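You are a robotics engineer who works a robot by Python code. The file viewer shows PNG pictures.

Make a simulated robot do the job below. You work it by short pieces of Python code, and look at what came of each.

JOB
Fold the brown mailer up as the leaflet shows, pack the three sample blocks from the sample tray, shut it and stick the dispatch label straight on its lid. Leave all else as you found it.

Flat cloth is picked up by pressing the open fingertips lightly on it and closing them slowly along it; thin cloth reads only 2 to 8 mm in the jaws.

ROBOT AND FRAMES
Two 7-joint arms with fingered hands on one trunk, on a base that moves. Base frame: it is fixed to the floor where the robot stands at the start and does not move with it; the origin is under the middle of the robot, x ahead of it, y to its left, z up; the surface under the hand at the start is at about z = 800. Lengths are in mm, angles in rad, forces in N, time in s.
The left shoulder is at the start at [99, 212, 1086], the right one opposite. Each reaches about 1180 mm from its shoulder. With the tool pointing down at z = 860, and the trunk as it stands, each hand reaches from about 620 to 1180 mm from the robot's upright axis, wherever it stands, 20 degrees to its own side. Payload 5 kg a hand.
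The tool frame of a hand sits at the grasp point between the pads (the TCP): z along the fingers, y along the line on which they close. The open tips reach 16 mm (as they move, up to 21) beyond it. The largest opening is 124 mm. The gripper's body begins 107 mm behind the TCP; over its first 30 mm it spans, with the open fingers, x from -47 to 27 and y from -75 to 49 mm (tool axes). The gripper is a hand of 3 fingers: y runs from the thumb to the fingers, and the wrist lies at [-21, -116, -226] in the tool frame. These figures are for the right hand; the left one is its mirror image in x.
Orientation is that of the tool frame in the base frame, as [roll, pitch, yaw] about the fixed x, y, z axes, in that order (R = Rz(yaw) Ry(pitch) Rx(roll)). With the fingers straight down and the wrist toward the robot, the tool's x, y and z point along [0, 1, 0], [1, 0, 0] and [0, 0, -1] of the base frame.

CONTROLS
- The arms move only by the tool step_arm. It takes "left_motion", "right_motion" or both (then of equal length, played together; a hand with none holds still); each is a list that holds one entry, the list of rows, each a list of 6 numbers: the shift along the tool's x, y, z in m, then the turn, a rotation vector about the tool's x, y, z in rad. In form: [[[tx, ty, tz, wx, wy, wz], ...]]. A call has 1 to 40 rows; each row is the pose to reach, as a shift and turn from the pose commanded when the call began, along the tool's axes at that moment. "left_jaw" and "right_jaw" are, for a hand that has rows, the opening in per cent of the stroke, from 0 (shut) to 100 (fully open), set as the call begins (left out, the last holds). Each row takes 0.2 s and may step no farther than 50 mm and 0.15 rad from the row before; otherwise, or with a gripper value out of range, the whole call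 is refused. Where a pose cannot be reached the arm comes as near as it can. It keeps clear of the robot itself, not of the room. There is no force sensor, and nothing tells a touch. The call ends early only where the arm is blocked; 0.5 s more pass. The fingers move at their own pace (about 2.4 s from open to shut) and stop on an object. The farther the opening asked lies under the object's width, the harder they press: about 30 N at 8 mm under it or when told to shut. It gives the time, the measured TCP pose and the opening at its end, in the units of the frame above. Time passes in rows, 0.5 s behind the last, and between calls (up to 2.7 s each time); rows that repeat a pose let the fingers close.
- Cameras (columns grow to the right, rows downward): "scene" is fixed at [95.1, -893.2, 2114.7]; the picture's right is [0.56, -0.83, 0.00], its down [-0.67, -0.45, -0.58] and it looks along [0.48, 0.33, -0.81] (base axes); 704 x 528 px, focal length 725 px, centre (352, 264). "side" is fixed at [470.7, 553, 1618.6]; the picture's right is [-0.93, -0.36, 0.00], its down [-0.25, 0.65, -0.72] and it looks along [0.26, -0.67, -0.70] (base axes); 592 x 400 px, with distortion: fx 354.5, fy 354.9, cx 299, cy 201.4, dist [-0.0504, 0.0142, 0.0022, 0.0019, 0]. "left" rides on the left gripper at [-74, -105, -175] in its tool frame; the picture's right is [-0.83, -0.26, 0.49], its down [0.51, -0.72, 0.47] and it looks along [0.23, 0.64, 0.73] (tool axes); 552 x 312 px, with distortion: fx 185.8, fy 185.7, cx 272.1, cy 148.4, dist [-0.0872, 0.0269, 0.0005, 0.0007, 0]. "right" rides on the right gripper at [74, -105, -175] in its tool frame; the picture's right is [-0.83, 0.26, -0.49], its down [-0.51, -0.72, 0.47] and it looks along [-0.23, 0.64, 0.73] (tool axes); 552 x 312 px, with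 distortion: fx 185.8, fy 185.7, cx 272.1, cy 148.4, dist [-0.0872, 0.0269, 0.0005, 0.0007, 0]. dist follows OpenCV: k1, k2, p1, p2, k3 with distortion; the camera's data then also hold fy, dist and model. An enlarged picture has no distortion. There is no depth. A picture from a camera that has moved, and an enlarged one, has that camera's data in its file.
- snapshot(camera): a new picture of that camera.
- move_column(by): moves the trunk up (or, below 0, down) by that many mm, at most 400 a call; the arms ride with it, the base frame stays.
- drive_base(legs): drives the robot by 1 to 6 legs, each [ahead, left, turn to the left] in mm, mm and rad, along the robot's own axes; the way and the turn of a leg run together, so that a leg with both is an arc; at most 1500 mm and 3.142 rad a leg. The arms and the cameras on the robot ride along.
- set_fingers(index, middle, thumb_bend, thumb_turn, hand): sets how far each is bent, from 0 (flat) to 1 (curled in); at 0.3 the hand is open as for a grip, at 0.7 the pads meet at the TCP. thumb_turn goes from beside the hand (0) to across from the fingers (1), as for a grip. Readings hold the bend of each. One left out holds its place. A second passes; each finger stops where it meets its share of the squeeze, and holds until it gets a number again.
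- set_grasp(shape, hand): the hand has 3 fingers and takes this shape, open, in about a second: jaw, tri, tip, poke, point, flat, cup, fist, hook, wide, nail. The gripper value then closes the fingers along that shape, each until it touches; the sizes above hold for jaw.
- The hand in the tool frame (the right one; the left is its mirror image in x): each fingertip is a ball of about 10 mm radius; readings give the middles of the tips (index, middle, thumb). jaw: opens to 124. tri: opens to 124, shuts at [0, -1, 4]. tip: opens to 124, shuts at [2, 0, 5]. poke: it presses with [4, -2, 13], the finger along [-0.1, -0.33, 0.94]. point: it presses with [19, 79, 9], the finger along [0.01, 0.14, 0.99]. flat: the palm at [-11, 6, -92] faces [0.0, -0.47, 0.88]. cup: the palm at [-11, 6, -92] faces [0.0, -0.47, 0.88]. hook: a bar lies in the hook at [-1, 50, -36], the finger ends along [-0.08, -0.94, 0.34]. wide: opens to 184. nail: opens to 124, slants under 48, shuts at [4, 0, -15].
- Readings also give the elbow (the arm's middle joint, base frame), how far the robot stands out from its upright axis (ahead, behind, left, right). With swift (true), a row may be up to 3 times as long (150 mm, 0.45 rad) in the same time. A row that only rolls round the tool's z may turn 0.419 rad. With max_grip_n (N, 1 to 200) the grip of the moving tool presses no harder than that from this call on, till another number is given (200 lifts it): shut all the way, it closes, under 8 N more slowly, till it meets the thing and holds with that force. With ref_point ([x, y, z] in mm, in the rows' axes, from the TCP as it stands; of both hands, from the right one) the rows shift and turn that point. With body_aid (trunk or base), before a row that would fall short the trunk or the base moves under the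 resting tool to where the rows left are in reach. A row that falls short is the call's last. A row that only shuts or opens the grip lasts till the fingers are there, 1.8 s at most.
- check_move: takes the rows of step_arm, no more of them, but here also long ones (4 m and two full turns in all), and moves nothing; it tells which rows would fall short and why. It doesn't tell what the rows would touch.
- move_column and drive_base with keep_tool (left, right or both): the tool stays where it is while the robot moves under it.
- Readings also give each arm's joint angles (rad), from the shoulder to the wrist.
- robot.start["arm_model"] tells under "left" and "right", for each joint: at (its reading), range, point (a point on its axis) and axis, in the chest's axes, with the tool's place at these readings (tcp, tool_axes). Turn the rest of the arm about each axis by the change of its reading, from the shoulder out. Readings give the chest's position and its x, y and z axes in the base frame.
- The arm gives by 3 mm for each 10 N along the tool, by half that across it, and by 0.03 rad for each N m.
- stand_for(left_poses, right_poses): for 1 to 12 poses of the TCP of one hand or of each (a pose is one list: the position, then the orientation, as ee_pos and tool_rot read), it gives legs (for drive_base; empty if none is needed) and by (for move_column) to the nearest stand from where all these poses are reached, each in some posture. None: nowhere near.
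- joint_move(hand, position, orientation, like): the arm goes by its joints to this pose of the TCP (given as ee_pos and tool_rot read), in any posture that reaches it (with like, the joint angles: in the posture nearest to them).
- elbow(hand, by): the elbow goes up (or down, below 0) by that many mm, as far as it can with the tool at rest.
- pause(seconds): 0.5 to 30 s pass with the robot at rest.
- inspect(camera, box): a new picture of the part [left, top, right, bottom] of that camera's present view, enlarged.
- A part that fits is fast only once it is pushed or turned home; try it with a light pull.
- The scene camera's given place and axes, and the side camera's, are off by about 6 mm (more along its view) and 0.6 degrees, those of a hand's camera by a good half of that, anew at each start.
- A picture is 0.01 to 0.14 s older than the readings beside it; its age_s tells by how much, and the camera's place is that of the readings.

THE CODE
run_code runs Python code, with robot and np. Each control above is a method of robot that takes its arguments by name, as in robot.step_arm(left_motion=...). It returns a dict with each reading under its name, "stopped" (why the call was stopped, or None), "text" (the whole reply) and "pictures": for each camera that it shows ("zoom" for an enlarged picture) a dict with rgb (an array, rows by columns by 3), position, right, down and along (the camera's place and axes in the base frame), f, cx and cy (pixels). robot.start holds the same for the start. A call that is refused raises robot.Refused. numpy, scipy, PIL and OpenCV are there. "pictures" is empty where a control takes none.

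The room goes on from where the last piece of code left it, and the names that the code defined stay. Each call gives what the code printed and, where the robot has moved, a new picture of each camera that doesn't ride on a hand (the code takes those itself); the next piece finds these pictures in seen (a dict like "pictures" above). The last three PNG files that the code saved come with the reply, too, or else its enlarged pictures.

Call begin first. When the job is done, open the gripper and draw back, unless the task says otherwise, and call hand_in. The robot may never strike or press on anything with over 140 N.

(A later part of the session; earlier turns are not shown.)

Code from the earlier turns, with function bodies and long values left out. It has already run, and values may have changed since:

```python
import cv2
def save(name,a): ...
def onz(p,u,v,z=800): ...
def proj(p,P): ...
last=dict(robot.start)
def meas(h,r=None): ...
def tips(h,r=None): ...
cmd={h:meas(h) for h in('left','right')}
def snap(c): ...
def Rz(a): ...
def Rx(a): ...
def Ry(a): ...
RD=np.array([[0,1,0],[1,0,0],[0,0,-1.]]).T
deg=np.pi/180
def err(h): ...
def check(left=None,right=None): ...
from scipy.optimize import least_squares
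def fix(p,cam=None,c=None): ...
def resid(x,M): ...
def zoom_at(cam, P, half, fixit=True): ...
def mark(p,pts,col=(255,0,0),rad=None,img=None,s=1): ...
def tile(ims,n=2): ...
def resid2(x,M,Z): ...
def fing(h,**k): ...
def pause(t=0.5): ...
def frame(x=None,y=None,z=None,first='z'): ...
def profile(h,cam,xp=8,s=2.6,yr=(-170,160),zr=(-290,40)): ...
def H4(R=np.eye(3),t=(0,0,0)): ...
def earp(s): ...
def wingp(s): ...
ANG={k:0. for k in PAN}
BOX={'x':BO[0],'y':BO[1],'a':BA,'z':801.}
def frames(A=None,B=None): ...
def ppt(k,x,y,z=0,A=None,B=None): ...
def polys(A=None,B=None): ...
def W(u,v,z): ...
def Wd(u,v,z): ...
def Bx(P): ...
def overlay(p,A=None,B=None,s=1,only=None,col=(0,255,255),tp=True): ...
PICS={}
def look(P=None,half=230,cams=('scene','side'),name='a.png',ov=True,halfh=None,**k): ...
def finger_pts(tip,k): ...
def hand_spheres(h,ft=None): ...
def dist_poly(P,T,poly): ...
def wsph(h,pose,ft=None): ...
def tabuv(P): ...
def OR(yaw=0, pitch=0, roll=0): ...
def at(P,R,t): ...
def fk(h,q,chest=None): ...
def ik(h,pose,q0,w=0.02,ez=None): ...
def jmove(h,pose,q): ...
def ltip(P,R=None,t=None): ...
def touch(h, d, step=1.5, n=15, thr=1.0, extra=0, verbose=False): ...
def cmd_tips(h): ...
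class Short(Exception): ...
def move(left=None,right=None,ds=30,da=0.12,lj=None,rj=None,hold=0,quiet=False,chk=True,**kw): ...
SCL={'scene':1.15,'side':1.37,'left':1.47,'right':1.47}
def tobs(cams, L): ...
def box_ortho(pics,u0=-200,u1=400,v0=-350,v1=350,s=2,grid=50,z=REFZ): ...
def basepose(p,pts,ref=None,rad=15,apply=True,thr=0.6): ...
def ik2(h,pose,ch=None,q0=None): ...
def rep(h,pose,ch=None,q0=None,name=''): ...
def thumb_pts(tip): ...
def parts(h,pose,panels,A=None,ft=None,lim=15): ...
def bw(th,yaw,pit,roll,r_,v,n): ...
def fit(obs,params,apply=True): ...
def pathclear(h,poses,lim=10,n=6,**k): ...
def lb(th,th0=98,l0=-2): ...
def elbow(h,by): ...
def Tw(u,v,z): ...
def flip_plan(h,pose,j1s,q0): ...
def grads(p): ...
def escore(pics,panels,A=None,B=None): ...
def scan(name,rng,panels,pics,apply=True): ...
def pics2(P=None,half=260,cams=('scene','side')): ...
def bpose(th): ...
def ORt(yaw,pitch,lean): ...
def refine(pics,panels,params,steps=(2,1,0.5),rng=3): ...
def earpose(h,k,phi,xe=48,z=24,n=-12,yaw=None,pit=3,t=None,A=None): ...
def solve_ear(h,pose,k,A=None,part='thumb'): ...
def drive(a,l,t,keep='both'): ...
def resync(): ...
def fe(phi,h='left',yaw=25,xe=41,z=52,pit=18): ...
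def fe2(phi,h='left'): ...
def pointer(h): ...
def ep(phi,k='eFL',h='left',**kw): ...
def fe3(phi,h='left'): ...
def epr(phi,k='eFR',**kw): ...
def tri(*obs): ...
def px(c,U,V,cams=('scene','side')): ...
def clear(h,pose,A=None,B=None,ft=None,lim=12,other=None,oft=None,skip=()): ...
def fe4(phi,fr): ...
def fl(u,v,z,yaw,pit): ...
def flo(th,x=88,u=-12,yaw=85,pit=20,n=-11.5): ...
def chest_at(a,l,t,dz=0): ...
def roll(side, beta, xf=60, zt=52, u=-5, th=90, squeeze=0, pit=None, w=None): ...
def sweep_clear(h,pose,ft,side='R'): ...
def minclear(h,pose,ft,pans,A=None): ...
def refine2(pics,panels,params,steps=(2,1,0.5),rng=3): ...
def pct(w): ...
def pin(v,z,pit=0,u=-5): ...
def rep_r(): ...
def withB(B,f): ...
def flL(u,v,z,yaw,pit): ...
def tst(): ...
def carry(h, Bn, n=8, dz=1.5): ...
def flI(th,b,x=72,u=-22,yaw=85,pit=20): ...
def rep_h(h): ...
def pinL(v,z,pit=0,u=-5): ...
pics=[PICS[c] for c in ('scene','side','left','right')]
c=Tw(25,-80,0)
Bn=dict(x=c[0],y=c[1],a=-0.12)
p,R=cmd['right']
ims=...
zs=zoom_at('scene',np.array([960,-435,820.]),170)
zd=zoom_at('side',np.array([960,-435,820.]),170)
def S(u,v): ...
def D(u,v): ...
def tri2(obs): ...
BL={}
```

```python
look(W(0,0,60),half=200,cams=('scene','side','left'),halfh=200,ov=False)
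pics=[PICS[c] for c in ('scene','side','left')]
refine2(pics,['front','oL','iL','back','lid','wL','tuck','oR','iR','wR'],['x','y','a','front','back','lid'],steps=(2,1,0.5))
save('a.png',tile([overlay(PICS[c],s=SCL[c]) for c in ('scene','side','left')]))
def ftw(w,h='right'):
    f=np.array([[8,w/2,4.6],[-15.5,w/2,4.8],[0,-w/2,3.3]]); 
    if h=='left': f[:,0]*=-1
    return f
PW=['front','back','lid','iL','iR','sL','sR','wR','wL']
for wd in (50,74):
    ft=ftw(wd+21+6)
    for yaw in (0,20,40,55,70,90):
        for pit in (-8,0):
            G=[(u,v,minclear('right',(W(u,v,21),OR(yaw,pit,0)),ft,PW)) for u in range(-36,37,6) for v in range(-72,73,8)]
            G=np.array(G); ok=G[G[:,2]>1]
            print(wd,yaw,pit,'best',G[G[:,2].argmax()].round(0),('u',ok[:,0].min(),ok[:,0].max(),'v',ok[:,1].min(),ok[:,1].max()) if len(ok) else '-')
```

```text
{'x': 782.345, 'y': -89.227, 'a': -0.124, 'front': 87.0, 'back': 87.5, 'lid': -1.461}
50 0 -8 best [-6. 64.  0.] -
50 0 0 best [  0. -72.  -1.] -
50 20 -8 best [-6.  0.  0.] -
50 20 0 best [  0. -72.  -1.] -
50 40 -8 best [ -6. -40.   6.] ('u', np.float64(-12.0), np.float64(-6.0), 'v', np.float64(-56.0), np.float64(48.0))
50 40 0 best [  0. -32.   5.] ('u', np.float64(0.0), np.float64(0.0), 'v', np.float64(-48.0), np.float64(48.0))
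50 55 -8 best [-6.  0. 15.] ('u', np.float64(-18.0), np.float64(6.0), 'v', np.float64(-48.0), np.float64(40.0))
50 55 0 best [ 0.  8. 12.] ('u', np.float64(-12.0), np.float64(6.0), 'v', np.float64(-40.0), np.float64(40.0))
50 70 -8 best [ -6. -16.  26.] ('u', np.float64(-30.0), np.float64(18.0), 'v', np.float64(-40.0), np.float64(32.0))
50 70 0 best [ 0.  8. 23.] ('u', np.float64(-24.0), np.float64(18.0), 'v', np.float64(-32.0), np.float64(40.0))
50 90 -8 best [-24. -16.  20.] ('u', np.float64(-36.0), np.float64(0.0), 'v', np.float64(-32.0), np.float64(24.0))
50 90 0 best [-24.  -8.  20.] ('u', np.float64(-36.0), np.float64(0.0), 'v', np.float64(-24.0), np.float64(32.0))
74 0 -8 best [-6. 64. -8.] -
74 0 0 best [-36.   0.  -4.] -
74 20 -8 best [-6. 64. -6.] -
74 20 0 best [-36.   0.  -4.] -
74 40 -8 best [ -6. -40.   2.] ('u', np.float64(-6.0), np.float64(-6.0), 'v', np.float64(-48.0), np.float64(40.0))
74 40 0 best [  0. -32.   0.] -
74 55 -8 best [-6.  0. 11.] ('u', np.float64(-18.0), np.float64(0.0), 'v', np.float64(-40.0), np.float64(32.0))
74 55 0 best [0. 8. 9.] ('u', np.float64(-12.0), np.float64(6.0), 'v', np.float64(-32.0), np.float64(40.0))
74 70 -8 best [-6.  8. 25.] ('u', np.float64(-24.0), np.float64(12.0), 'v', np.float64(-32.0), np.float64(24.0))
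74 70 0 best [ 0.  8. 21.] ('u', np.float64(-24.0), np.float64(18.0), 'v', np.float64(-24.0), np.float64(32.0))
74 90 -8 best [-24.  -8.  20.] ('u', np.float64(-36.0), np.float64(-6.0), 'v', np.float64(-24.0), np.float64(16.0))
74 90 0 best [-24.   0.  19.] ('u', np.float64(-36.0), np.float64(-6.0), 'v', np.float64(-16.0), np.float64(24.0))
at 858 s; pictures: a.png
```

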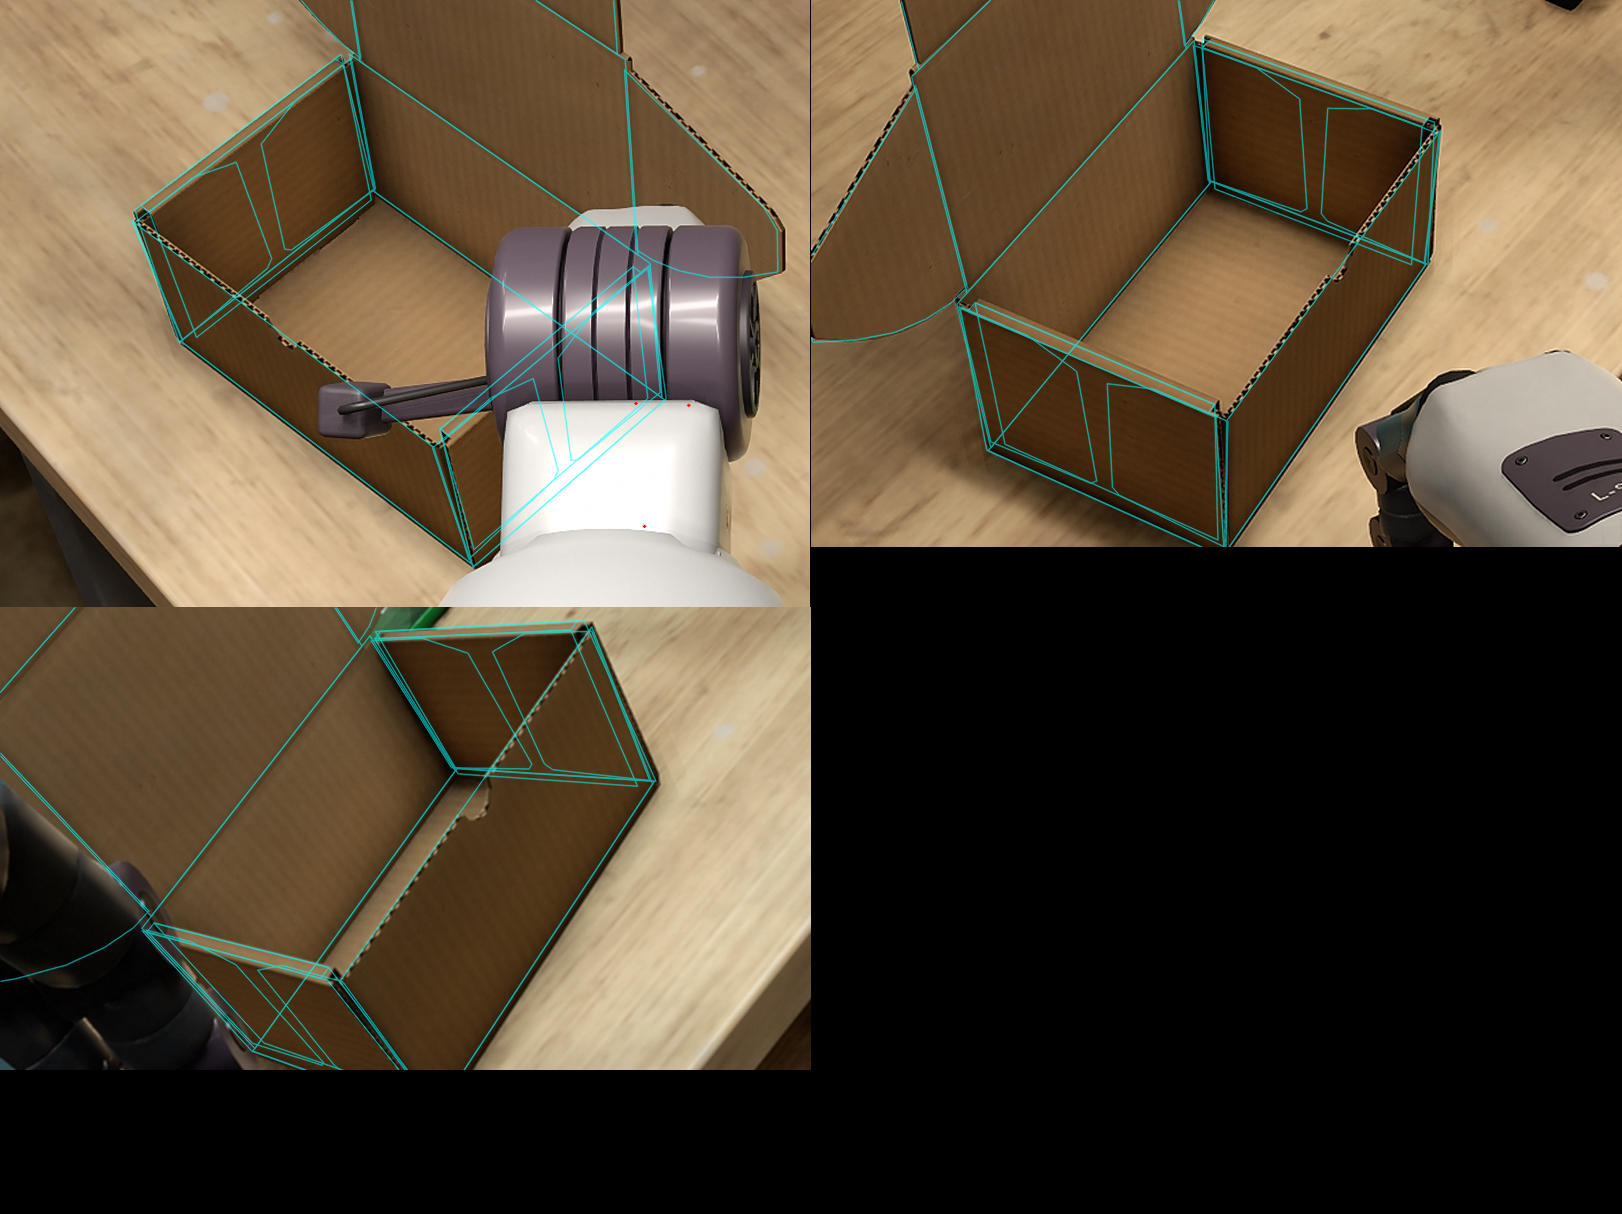

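```python
for w in (71,77):
  ft=ftw(w)
  for pit in (-8,-4,0,4):
    out=[]
    for u in np.arange(-14,10,1.):
        ps=(W(u,0,21),OR(0,pit,0)); out.append((min(minclear('right',ps,ft,['front']),minclear('right',ps,ft,['back','lid'])),u))
    c,u=max(out); print(w,pit,round(c,1),u,parts('right',(W(u,0,21),OR(0,pit,0)),['front','back','lid'],ft=ft,lim=8))
print(finger_pts(ftw(71)[1],1).round(),thumb_pts(ftw(71)[2]).round())
for yaw in (15,25,30):
    ft=ftw(77); print(yaw,max((round(minclear('right',(W(u,0,21),OR(yaw,-4,0)),ft,PW),1),u) for u in range(-12,8)))
```

```text
71 -8 3.1 -5.0 {'front:thumb1': 4, 'front:thumb2': 4, 'front:thumb3': 4, 'back:middle1': 3, 'back:middle2': 3}
71 -4 2.5 -2.0 {'front:thumb1': 3, 'front:thumb2': 5, 'front:thumb3': 5, 'back:middle1': 3, 'back:middle2': 3}
71 0 1.8 2.0 {'front:thumb1': 2, 'front:thumb2': 5, 'front:thumb3': 7, 'back:middle1': 2, 'back:middle2': 2}
71 4 1.3 6.0 {'front:thumb1': 1, 'front:thumb2': 4, 'back:middle1': 2, 'back:middle2': 2, 'back:middle3': 6}
77 -8 1.3 -5.0 {'front:thumb1': 3, 'front:thumb2': 1, 'front:thumb3': 1, 'back:middle1': 1, 'back:middle2': 1}
77 -4 1.3 -2.0 {'front:thumb1': 1, 'front:thumb2': 3, 'front:thumb3': 3, 'back:middle1': 1, 'back:middle2': 1}
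77 0 0.5 2.0 {'front:thumb1': 1, 'front:thumb2': 4, 'front:thumb3': 5, 'back:index1': 8, 'back:index2': 8, 'back:middle1': 0, 'back:middle2': 0, 'back:middle3': 6}
77 4 -0.1 6.0 {'front:thumb1': 0, 'front:thumb2': 3, 'front:thumb3': 7, 'back:index1': 7, 'back:index2': 7, 'back:index3': 7, 'back:middle1': 0, 'back:middle2': 0, 'back:middle3': 3}
[[ -17.   41. -101.]
 [ -16.   52.  -45.]
 [ -16.   45.  -12.]
 [ -16.   36.    5.]] [[  12.  -35. -118.]
 [   7.  -54.  -63.]
 [   3.  -51.  -19.]
 [   0.  -36.    3.]]
15 (np.float64(0.0), -3)
25 (np.float64(1.0), -4)
30 (np.float64(2.5), -4)
at 858 s; pictures: none, as the robot has not moved
```

```python
s=fix(snap('scene'),'scene'); d=fix(snap('side'),'side')
LF=[]
for a,b in (((454,285),(284,131)),((523,169),(252,58)),((704,299),(313,31)),((612,417),(339,88))):
    P,r=tri2([(s,a),(d,b)]); LF.append(P); print(P.round(),tabuv(P).round(),round(r,1))
LF=np.array(LF)
def leaf_clear(h,pose,ft=None):
    C,Rr,N=wsph(h,pose,ft); G=np.array([(1-a)*((1-b)*LF[0]+b*LF[1])+a*((1-b)*LF[3]+b*LF[2]) for a in np.linspace(0,1,40) for b in np.linspace(0,1,30)])
    dd=np.linalg.norm(C[:,None]-G,axis=2).min(1)-Rr; return round(dd.min()),N[dd.argmin()]
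def OW(yaw,pit=0,rol=0): return Rz(yaw)@Rx(rol*deg)@Ry(-pit*deg)@RD
GP={'B':(BL['B']['c']+[0,0,-6],OW(BL['B']['yaw']-np.pi/2)),'A':(BL['A']['c']+[0,0,-6],OW(BL['A']['yaw']+np.pi/2)),'C':(BL['C']['c']+[0,0,-6],OW(BL['C']['yaw']+np.pi/2))}
for k,ps in GP.items(): print(k,leaf_clear('right',ps,ftw(85)),clear('right',ps,ft=ftw(85),lim=30))
PL={'p90':(W(-3,0,21),OR(90,0,0)),'p0':(W(-2,0,21),OR(0,-4,0))}
for st in [(100,-60,0),(150,-100,0),(150,-100,-0.1),(200,-60,-0.1)]:
    ch=chest_at(*st); print(st); q=np.array(last['right_joint angles'])
    for k,ps in {**GP,**PL}.items(): q=rep('right',ps,ch,q,k)
print(last['stands out'])
```

```text
[ 975. -600.  791.] [[ 343. -522.]] 0.3
[1116. -642. 1061.] [[ 490. -527.]] 1.0
[ 1012. -1037.  1055.] [[ 490. -935.]] 0.5
[  856. -1004.   815.] [[ 330. -943.]] 0.4
B (117, np.str_('middle2')) TABLE:middle3:9 TRAY:thumb2:-12
A (130, np.str_('wrist')) TABLE:middle3:9 TRAY:thumb2:-12
C (56, np.str_('thumb3')) TABLE:middle3:9 TRAY:thumb2:-12
(100, -60, 0)
B        r e0 [ 1.76  0.35 -1.15  0.84  0.67 -1.11  0.85] elb [-297. -464.  262.] wr [ 119. -312.  249.]
A        r e74 [ 1.93  0.11 -1.4   0.16  2.04 -1.23 -1.51] elb [-263. -345.  325.] wr [ 174. -357.  256.]
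C        r e55 [ 1.92  0.3  -1.34  0.16  2.02 -1.33 -1.6 ] elb [-274. -435.  324.] wr [ 153. -530.  255.]
p90      r e0 [ 1.71  0.28 -1.24  1.2   1.59 -1.15 -0.8 ] elb [-297. -427.  234.] wr [  18. -116.  247.]
p0       r e0 [ 1.83  0.28 -1.52  1.5   0.77 -1.36  1.3 ] elb [-282. -425.  279.] wr [-102.  -21.  254.]
(150, -100, 0)
B        r e0 [ 1.75  0.44 -1.24  1.1   0.67 -1.21  1.03] elb [-260. -540.  258.] wr [ 119. -312.  249.]
A        r e20 [ 1.92  0.07 -1.41  0.16  2.05 -1.28 -1.47] elb [-213. -366.  322.] wr [ 224. -361.  251.]
C        r e5 [ 1.9   0.2  -0.49  0.05  1.18 -1.44 -1.62] elb [-217. -449.  341.] wr [ 206. -542.  248.]
p90      r e0 [ 1.61  0.25 -1.14  1.34  1.42 -1.21 -0.66] elb [-261. -455.  194.] wr [  18. -116.  247.]
p0       r e0 [ 1.77  0.23 -1.46  1.59  0.69 -1.47  1.36] elb [-236. -443.  250.] wr [-102.  -21.  254.]
(150, -100, -0.1)
B        r e0 [ 1.77  0.28 -1.26  0.99  0.67 -1.18  0.98] elb [-271. -521.  261.] wr [ 119. -312.  249.]
A        r e43 [ 1.93 -0.04 -1.46  0.16  2.07 -1.24 -1.47] elb [-234. -369.  323.] wr [ 203. -361.  253.]
C        r e15 [ 1.92  0.16 -1.35  0.16  2.01 -1.36 -1.56] elb [-242. -462.  322.] wr [ 188. -539.  251.]
p90      r e0 [ 1.72  0.15 -1.32  1.25  1.56 -1.11 -0.7 ] elb [-265. -456.  234.] wr [  18. -116.  247.]
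p0       r e0 [ 1.85  0.11 -1.58  1.51  0.77 -1.39  1.38] elb [-246. -439.  284.] wr [-102.  -21.  254.]
(200, -60, -0.1)
B        r e0 [ 1.75  0.44 -1.29  1.23  0.68 -1.23  1.06] elb [-253. -551.  256.] wr [ 119. -312.  249.]
A        r e0 [ 1.83  0.12 -1.08  0.44  1.68 -1.34 -1.34] elb [-196. -406.  291.] wr [ 243. -362.  249.]
C        r e0 [ 1.76  0.4  -1.01  0.63  1.68 -1.4  -1.35] elb [-240. -535.  270.] wr [ 202. -542.  249.]
p90      r e0 [ 1.68  0.28 -1.3   1.48  1.51 -1.12 -0.61] elb [-237. -477.  217.] wr [  18. -116.  247.]
p0       r e0 [ 1.87  0.22 -1.63  1.72  0.77 -1.43  1.48] elb [-204. -451.  292.] wr [-102.  -21.  254.]
[923.0, 273.0, 762.0, 635.0]
at 858 s; pictures: none, as the robot has not moved
```

```python
park=(W(-20,270,240),OR(-65,10,0))
pathclear('left',[park],lim=30)
move(left=park,right=(W(30,-330,240),OR(10,0,0)),ds=25)
drive(240,-80,0,'both')
print(last['left_joint angles'],last['right_joint angles'],tabuv(np.array(last['left_elbow'])),last['stands out'])
look(W(0,0,40),half=200,cams=('scene','side','left'),halfh=200,ov=True)
```

```text
left path: clear
left TCP(box) [-21.4 267.8 238.1] err [-1.7 -2.  -1.9] [-0. -0. -0.] w 44.5 elbow [350.4, 452.4, 1160.5]
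right TCP(box) [  30.5 -329.6  239.5] err [ 0.5  0.3 -0.5] [-0. -0.  0.] w 41.0 elbow [251.0, -594.9, 1165.9]
None [88.7, -143.3, -0.121] [-3.29 -1.97 -1.  ] [-0.4 -1.2 -0.5]
[1.782, 1.395, -1.121, 1.777, 2.143, -1.14, -0.862] [1.915, 1.0, -1.194, 2.098, 1.094, -1.403, 0.892] [[-530.3   392.19]] [788.0, 274.0, 755.0, 684.0]
at 867 s; pictures: scene, side, a.png
```

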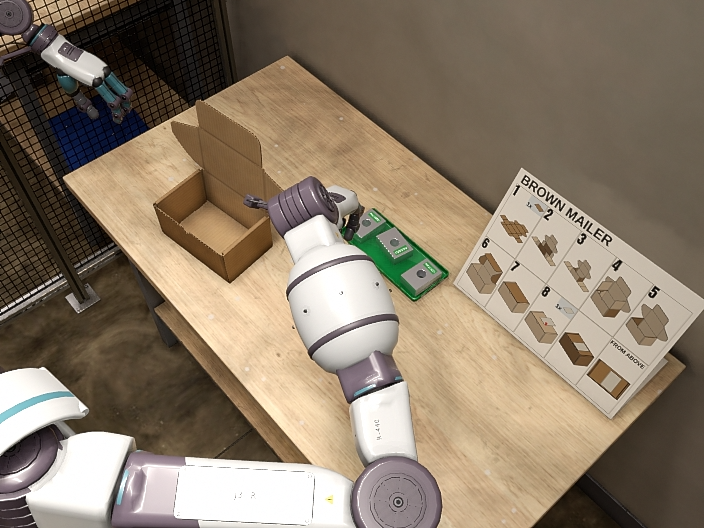

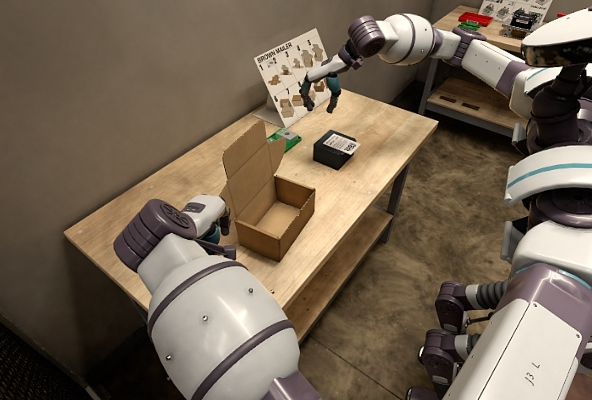

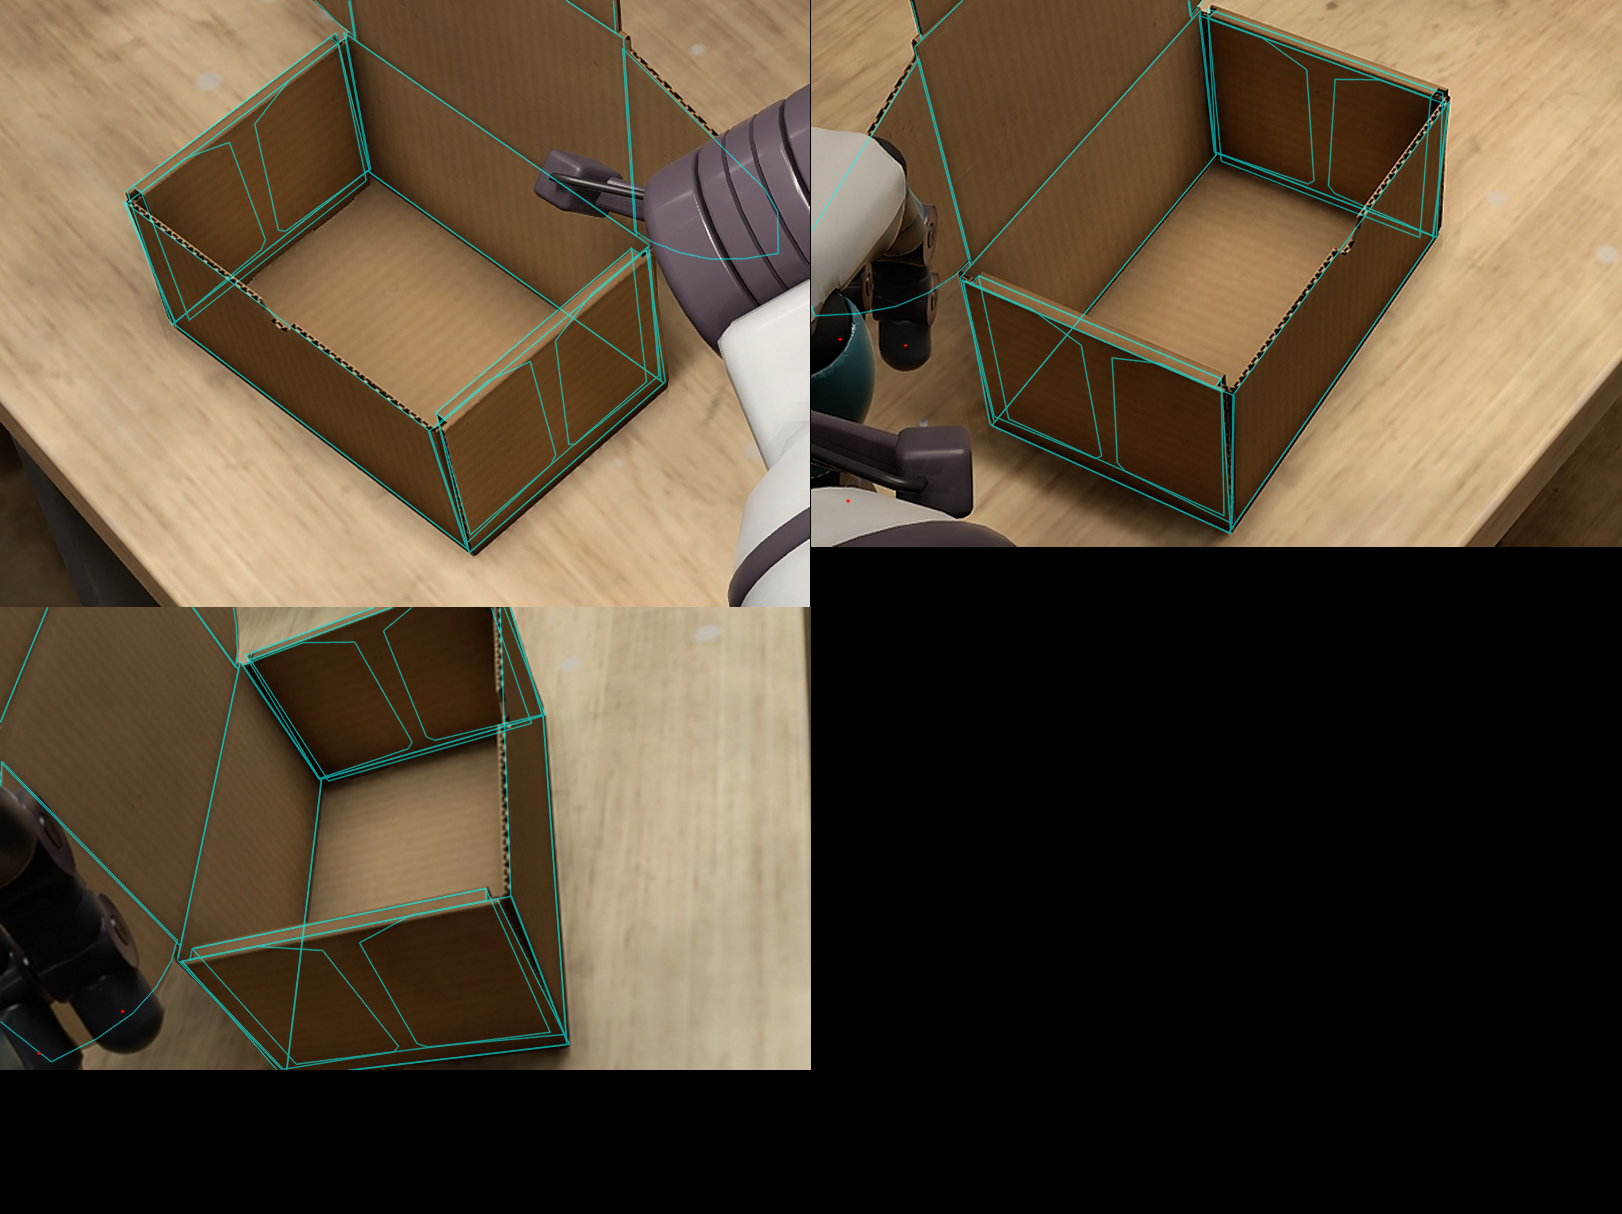

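```python
def gpose(k,yawoff,z,pit=0,d=0):
    yaw=BL[k]['yaw']+yawoff*np.pi/2; R=OW(yaw,pit); c=BL[k]['c'].copy(); c[2]=z; c=c+d*np.array([np.cos(yaw),np.sin(yaw),0])
    return at(c,R,[-2,0,4.2])     # z: height of the middle between the ball centres
def blk_overlay(p,s,ks='ABC',ztop=None):
    im=cv2.resize(p['rgb'],None,fx=s,fy=s,interpolation=cv2.INTER_CUBIC)
    for k in ks:
        Rb=BL[k].get('R',Rz(BL[k]['yaw'])); c=BL[k]['c']
        for dz in (0,-24):
            Q=np.array([c+Rb@[a*37,b*25,dz] for a,b in((1,1),(1,-1),(-1,-1),(-1,1))]); uv=(proj(p,Q)+.5)*s-.5
            cv2.polylines(im,[(uv*4).astype(np.int32)],True,(255,0,255) if dz else (0,255,255),1,cv2.LINE_AA,2)
    for h in cmd: mark(p,tips(h),img=im,s=s)
    return im
def lookb(P,half=110,cams=('scene','right'),ks='ABC',name='a.png'):
    ims=[]
    for c in cams:
        PICS[c]=zoom_at(c,P,half); ims.append(blk_overlay(PICS[c],SCL[c],ks))
    save(name,tile(ims))
hv=gpose('B',-1,860,5)
move(right=[(hv[0]+[0,0,70],hv[1]),hv],ds=25,rj=pct(79))
print(last['right_fingertips'])
lookb(BL['B']['c'],cams=('scene','side','right'))
```

```text
right TCP(box) [ 238.4 -325.4   64.3] err [2.  0.2 0.1] [ 0.  0. -0.] w 54.7 elbow [491.3, -672.5, 1076.8]
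[[7.8, 38.0, 5.5], [-15.7, 38.7, 3.9], [-0.7, -39.0, 3.8]]
at 870 s; pictures: scene, side, a.png
```

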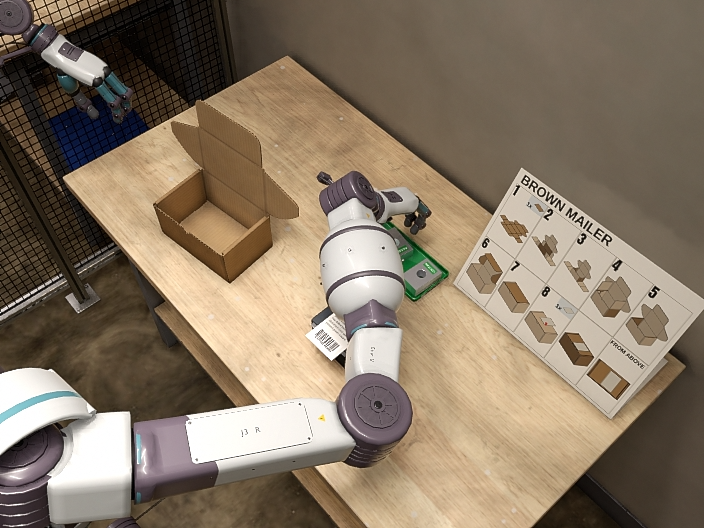

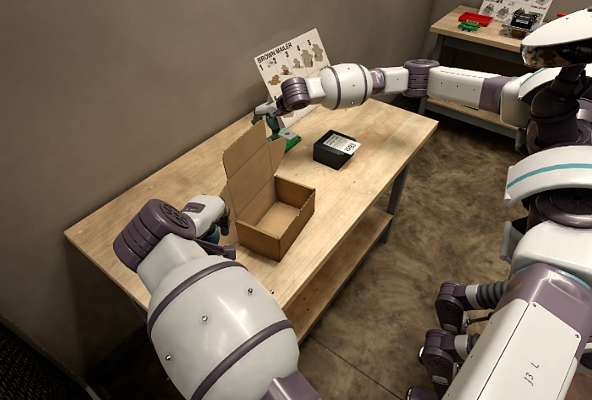

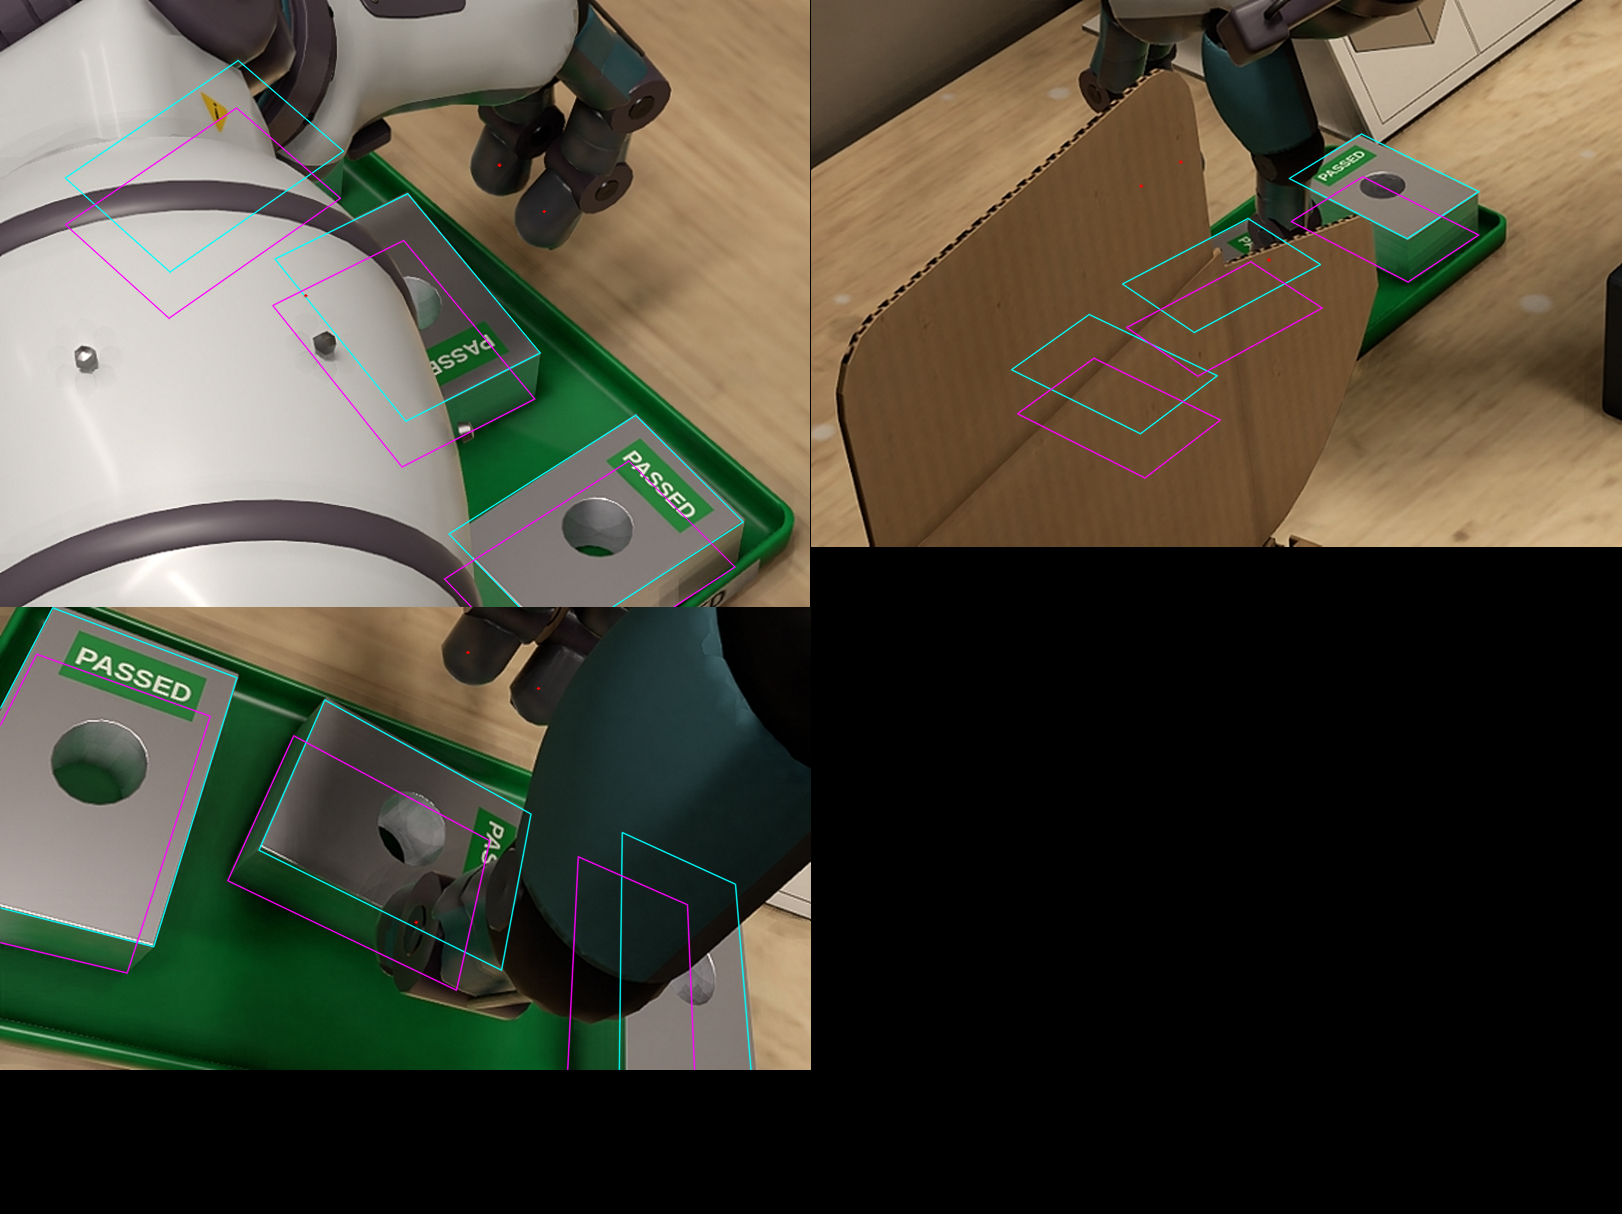

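```python
def rep_w(h='right'): print(h,'tips',tips(h).round(1).tolist(),'w',last[h+'_grip_width'],'err',err(h)[0].round(1),last[h+'_bend'])
move(right=gpose('B',-1,835,5),ds=10,quiet=True)
move(right=gpose('B',-1,823.7,5),ds=3,hold=1,quiet=True); rep_w()
move(right=cmd['right'],rj=20,hold=5,max_grip_n=12,quiet=True); rep_w()
move(right=gpose('B',-1,824,5,d=-13),ds=3,hold=1,quiet=True); rep_w()
yw=BL['B']['yaw']-np.pi/2; BL['B']['c']=BL['B']['c']-13*np.array([np.cos(yw),np.sin(yw),0])
move(right=cmd['right'],rj=pct(79),hold=3,quiet=True); rep_w()
lookb(BL['B']['c'],cams=('scene','right'))
```

```text
right tips [[1014.7, -451.6, 825.0], [1005.2, -473.1, 826.7], [941.5, -426.5, 820.2]] w 54.7 err [ 0.  -0.5 -0.6] [0.51, 0.51, 0.53, 1.0]
right tips [[1010.9, -448.9, 825.3], [999.9, -470.9, 825.3], [947.0, -428.1, 820.6]] w 44.6 err [-0.1 -0.7 -0.8] [0.55, 0.55, 0.56, 1.0]
right tips [[1000.0, -443.4, 826.1], [989.0, -465.4, 826.1], [936.1, -422.6, 821.4]] w 44.8 err [ 0.8 -0.7 -0.3] [0.55, 0.55, 0.56, 1.0]
right tips [[1005.3, -445.1, 825.6], [994.3, -468.0, 826.4], [930.5, -420.2, 820.9]] w 57.5 err [ 0.8 -0.5 -0.2] [0.51, 0.51, 0.51, 1.0]
at 877 s; pictures: scene, side, a.png
```

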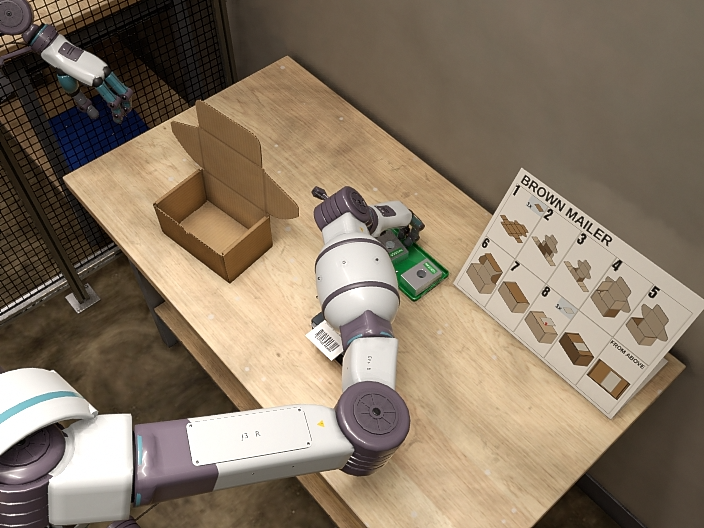

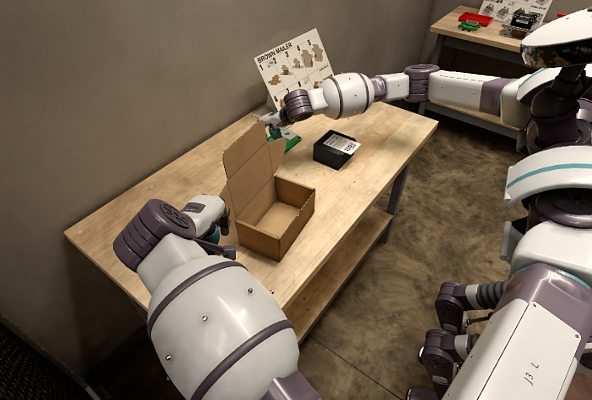

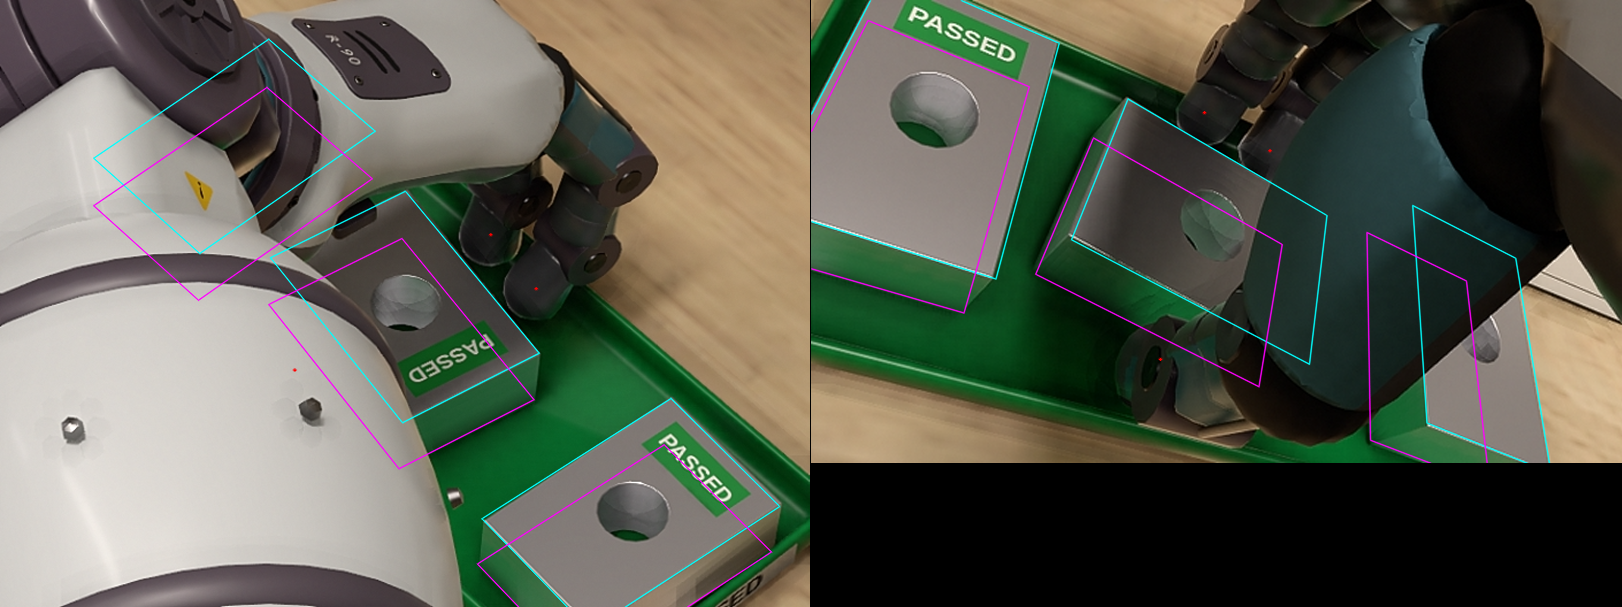

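```python
move(right=gpose('B',-1,820,0),ds=2,da=0.03,hold=1,quiet=True); rep_w()
move(right=cmd['right'],rj=15,hold=5,max_grip_n=25,quiet=True); rep_w()
GZ=meas('right')[0][2]-805.5; print('TCP above block bottom',GZ)
p,R=cmd['right']
move(right=(p+[0,0,40],R),ds=8,quiet=True); rep_w()
way=[(p+[0,0,170],R),(W(40,-300,200),OR(35,0,0)),(W(-25,-160,190),OR(80,0,0)),(W(-8,22,160),OR(90,0,0))]
dn=[(W(-8,22,50),OR(90,0,0))]
pathclear('right',way+dn,lim=12); print(check(right=way+dn))
lookb(BL['B']['c'],cams=('scene','right'),ks='AC')
```

```text
right tips [[1004.3, -444.3, 819.7], [993.5, -467.3, 820.5], [929.3, -419.6, 821.6]] w 57.4 err [-0.2  0.2  1.2] [0.51, 0.51, 0.51, 1.0]
right tips [[997.9, -441.7, 820.2], [985.5, -464.2, 820.4], [935.1, -422.2, 820.9]] w 41.9 err [-0.  -0.3  0.8] [0.56, 0.56, 0.57, 1.0]
TCP above block bottom 19.5
right tips [[997.8, -441.6, 858.8], [985.3, -464.0, 859.0], [935.0, -421.9, 859.5]] w 41.9 err [-0.1 -0.1 -0.6] [0.56, 0.56, 0.57, 1.0]
right path: ['4.0.5 tuck:wrist:10', '4.0.7 tuck:wrist:5', '4.0.8 tuck:wrist:4', '4.1.0 tuck:wrist:2']
every row is in reach
right fingertips at the last pose, as now bent (base frame): [[772.0, -35.0, 846.0], [797.0, -38.0, 846.0], [773.0, -99.0, 847.0]]
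at 882 s; pictures: scene, side, a.png
```

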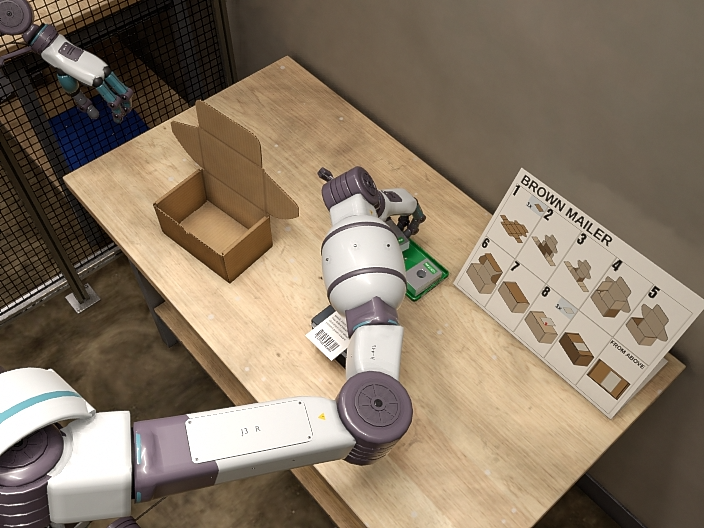

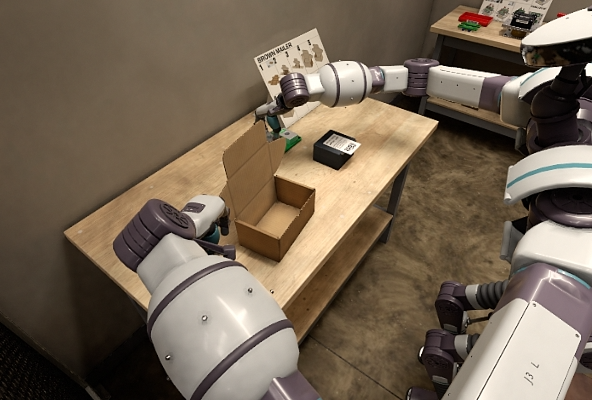

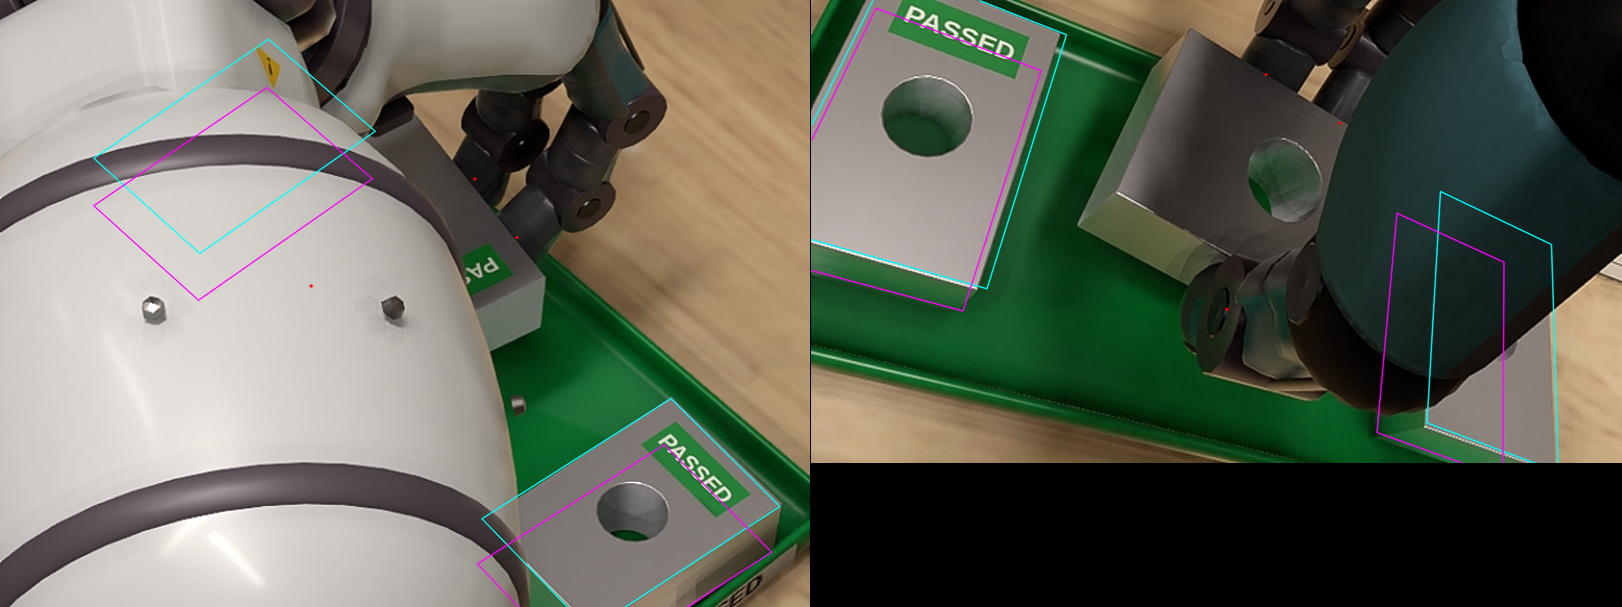

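```python
R90=OR(90,0,0)
way=[(p+[0,0,170],R),(W(40,-300,200),OR(35,0,0)),(W(-25,-160,190),OR(80,0,0)),(W(-12,22,160),R90)]
move(right=way,ds=22,da=0.09); rep_w()
move(right=(W(-12,22,40),R90),ds=12,quiet=True); rep_h('right')
move(right=(W(-12,22,2.5+GZ-0.5),R90),ds=3,hold=1,quiet=True); rep_h('right')
move(right=cmd['right'],rj=pct(78),hold=3,quiet=True); rep_h('right')
move(right=(W(-12,20,55),R90),ds=8,quiet=True)
def setB(k,u,v,yaw): BL[k]=dict(c=W(u,v,26.5),yaw=BOX['a']+yaw*deg)
setB('B',-10,22,0)
lookb(W(0,20,30),half=140,cams=('scene','side','right','left'),ks='B')
```

```text
right TCP(box) [-12.1  21.7 160.8] err [-0.2 -0.3  0.8] [-0.  0. -0.] w 41.5 elbow [570.5, -562.6, 1095.3]
right tips [[767.7, -33.6, 956.0], [792.9, -38.5, 956.0], [770.1, -98.3, 957.5]] w 41.5 err [-0.2 -0.3  0.8] [0.56, 0.56, 0.57, 1.0]
right tips [[-21.0, 54.0, 33.0], [4.0, 52.0, 33.0], [-13.0, -10.0, 34.0]] w 41.5 err [ 0.2  0.3 -2. ] [0.56, 0.56, 0.57, 1.0]
right tips [[-22.0, 53.0, 18.0], [4.0, 51.0, 18.0], [-13.0, -12.0, 19.0]] w 41.5 err [-0.7 -0.9  1.4] [0.56, 0.56, 0.57, 1.0]
right tips [[-20.0, 58.0, 16.0], [4.0, 59.0, 18.0], [-10.0, -20.0, 17.0]] w 57.8 err [ 0.9 -1.9 -0.3] [0.51, 0.52, 0.51, 1.0]
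at 897 s; pictures: scene, side, a.png
```

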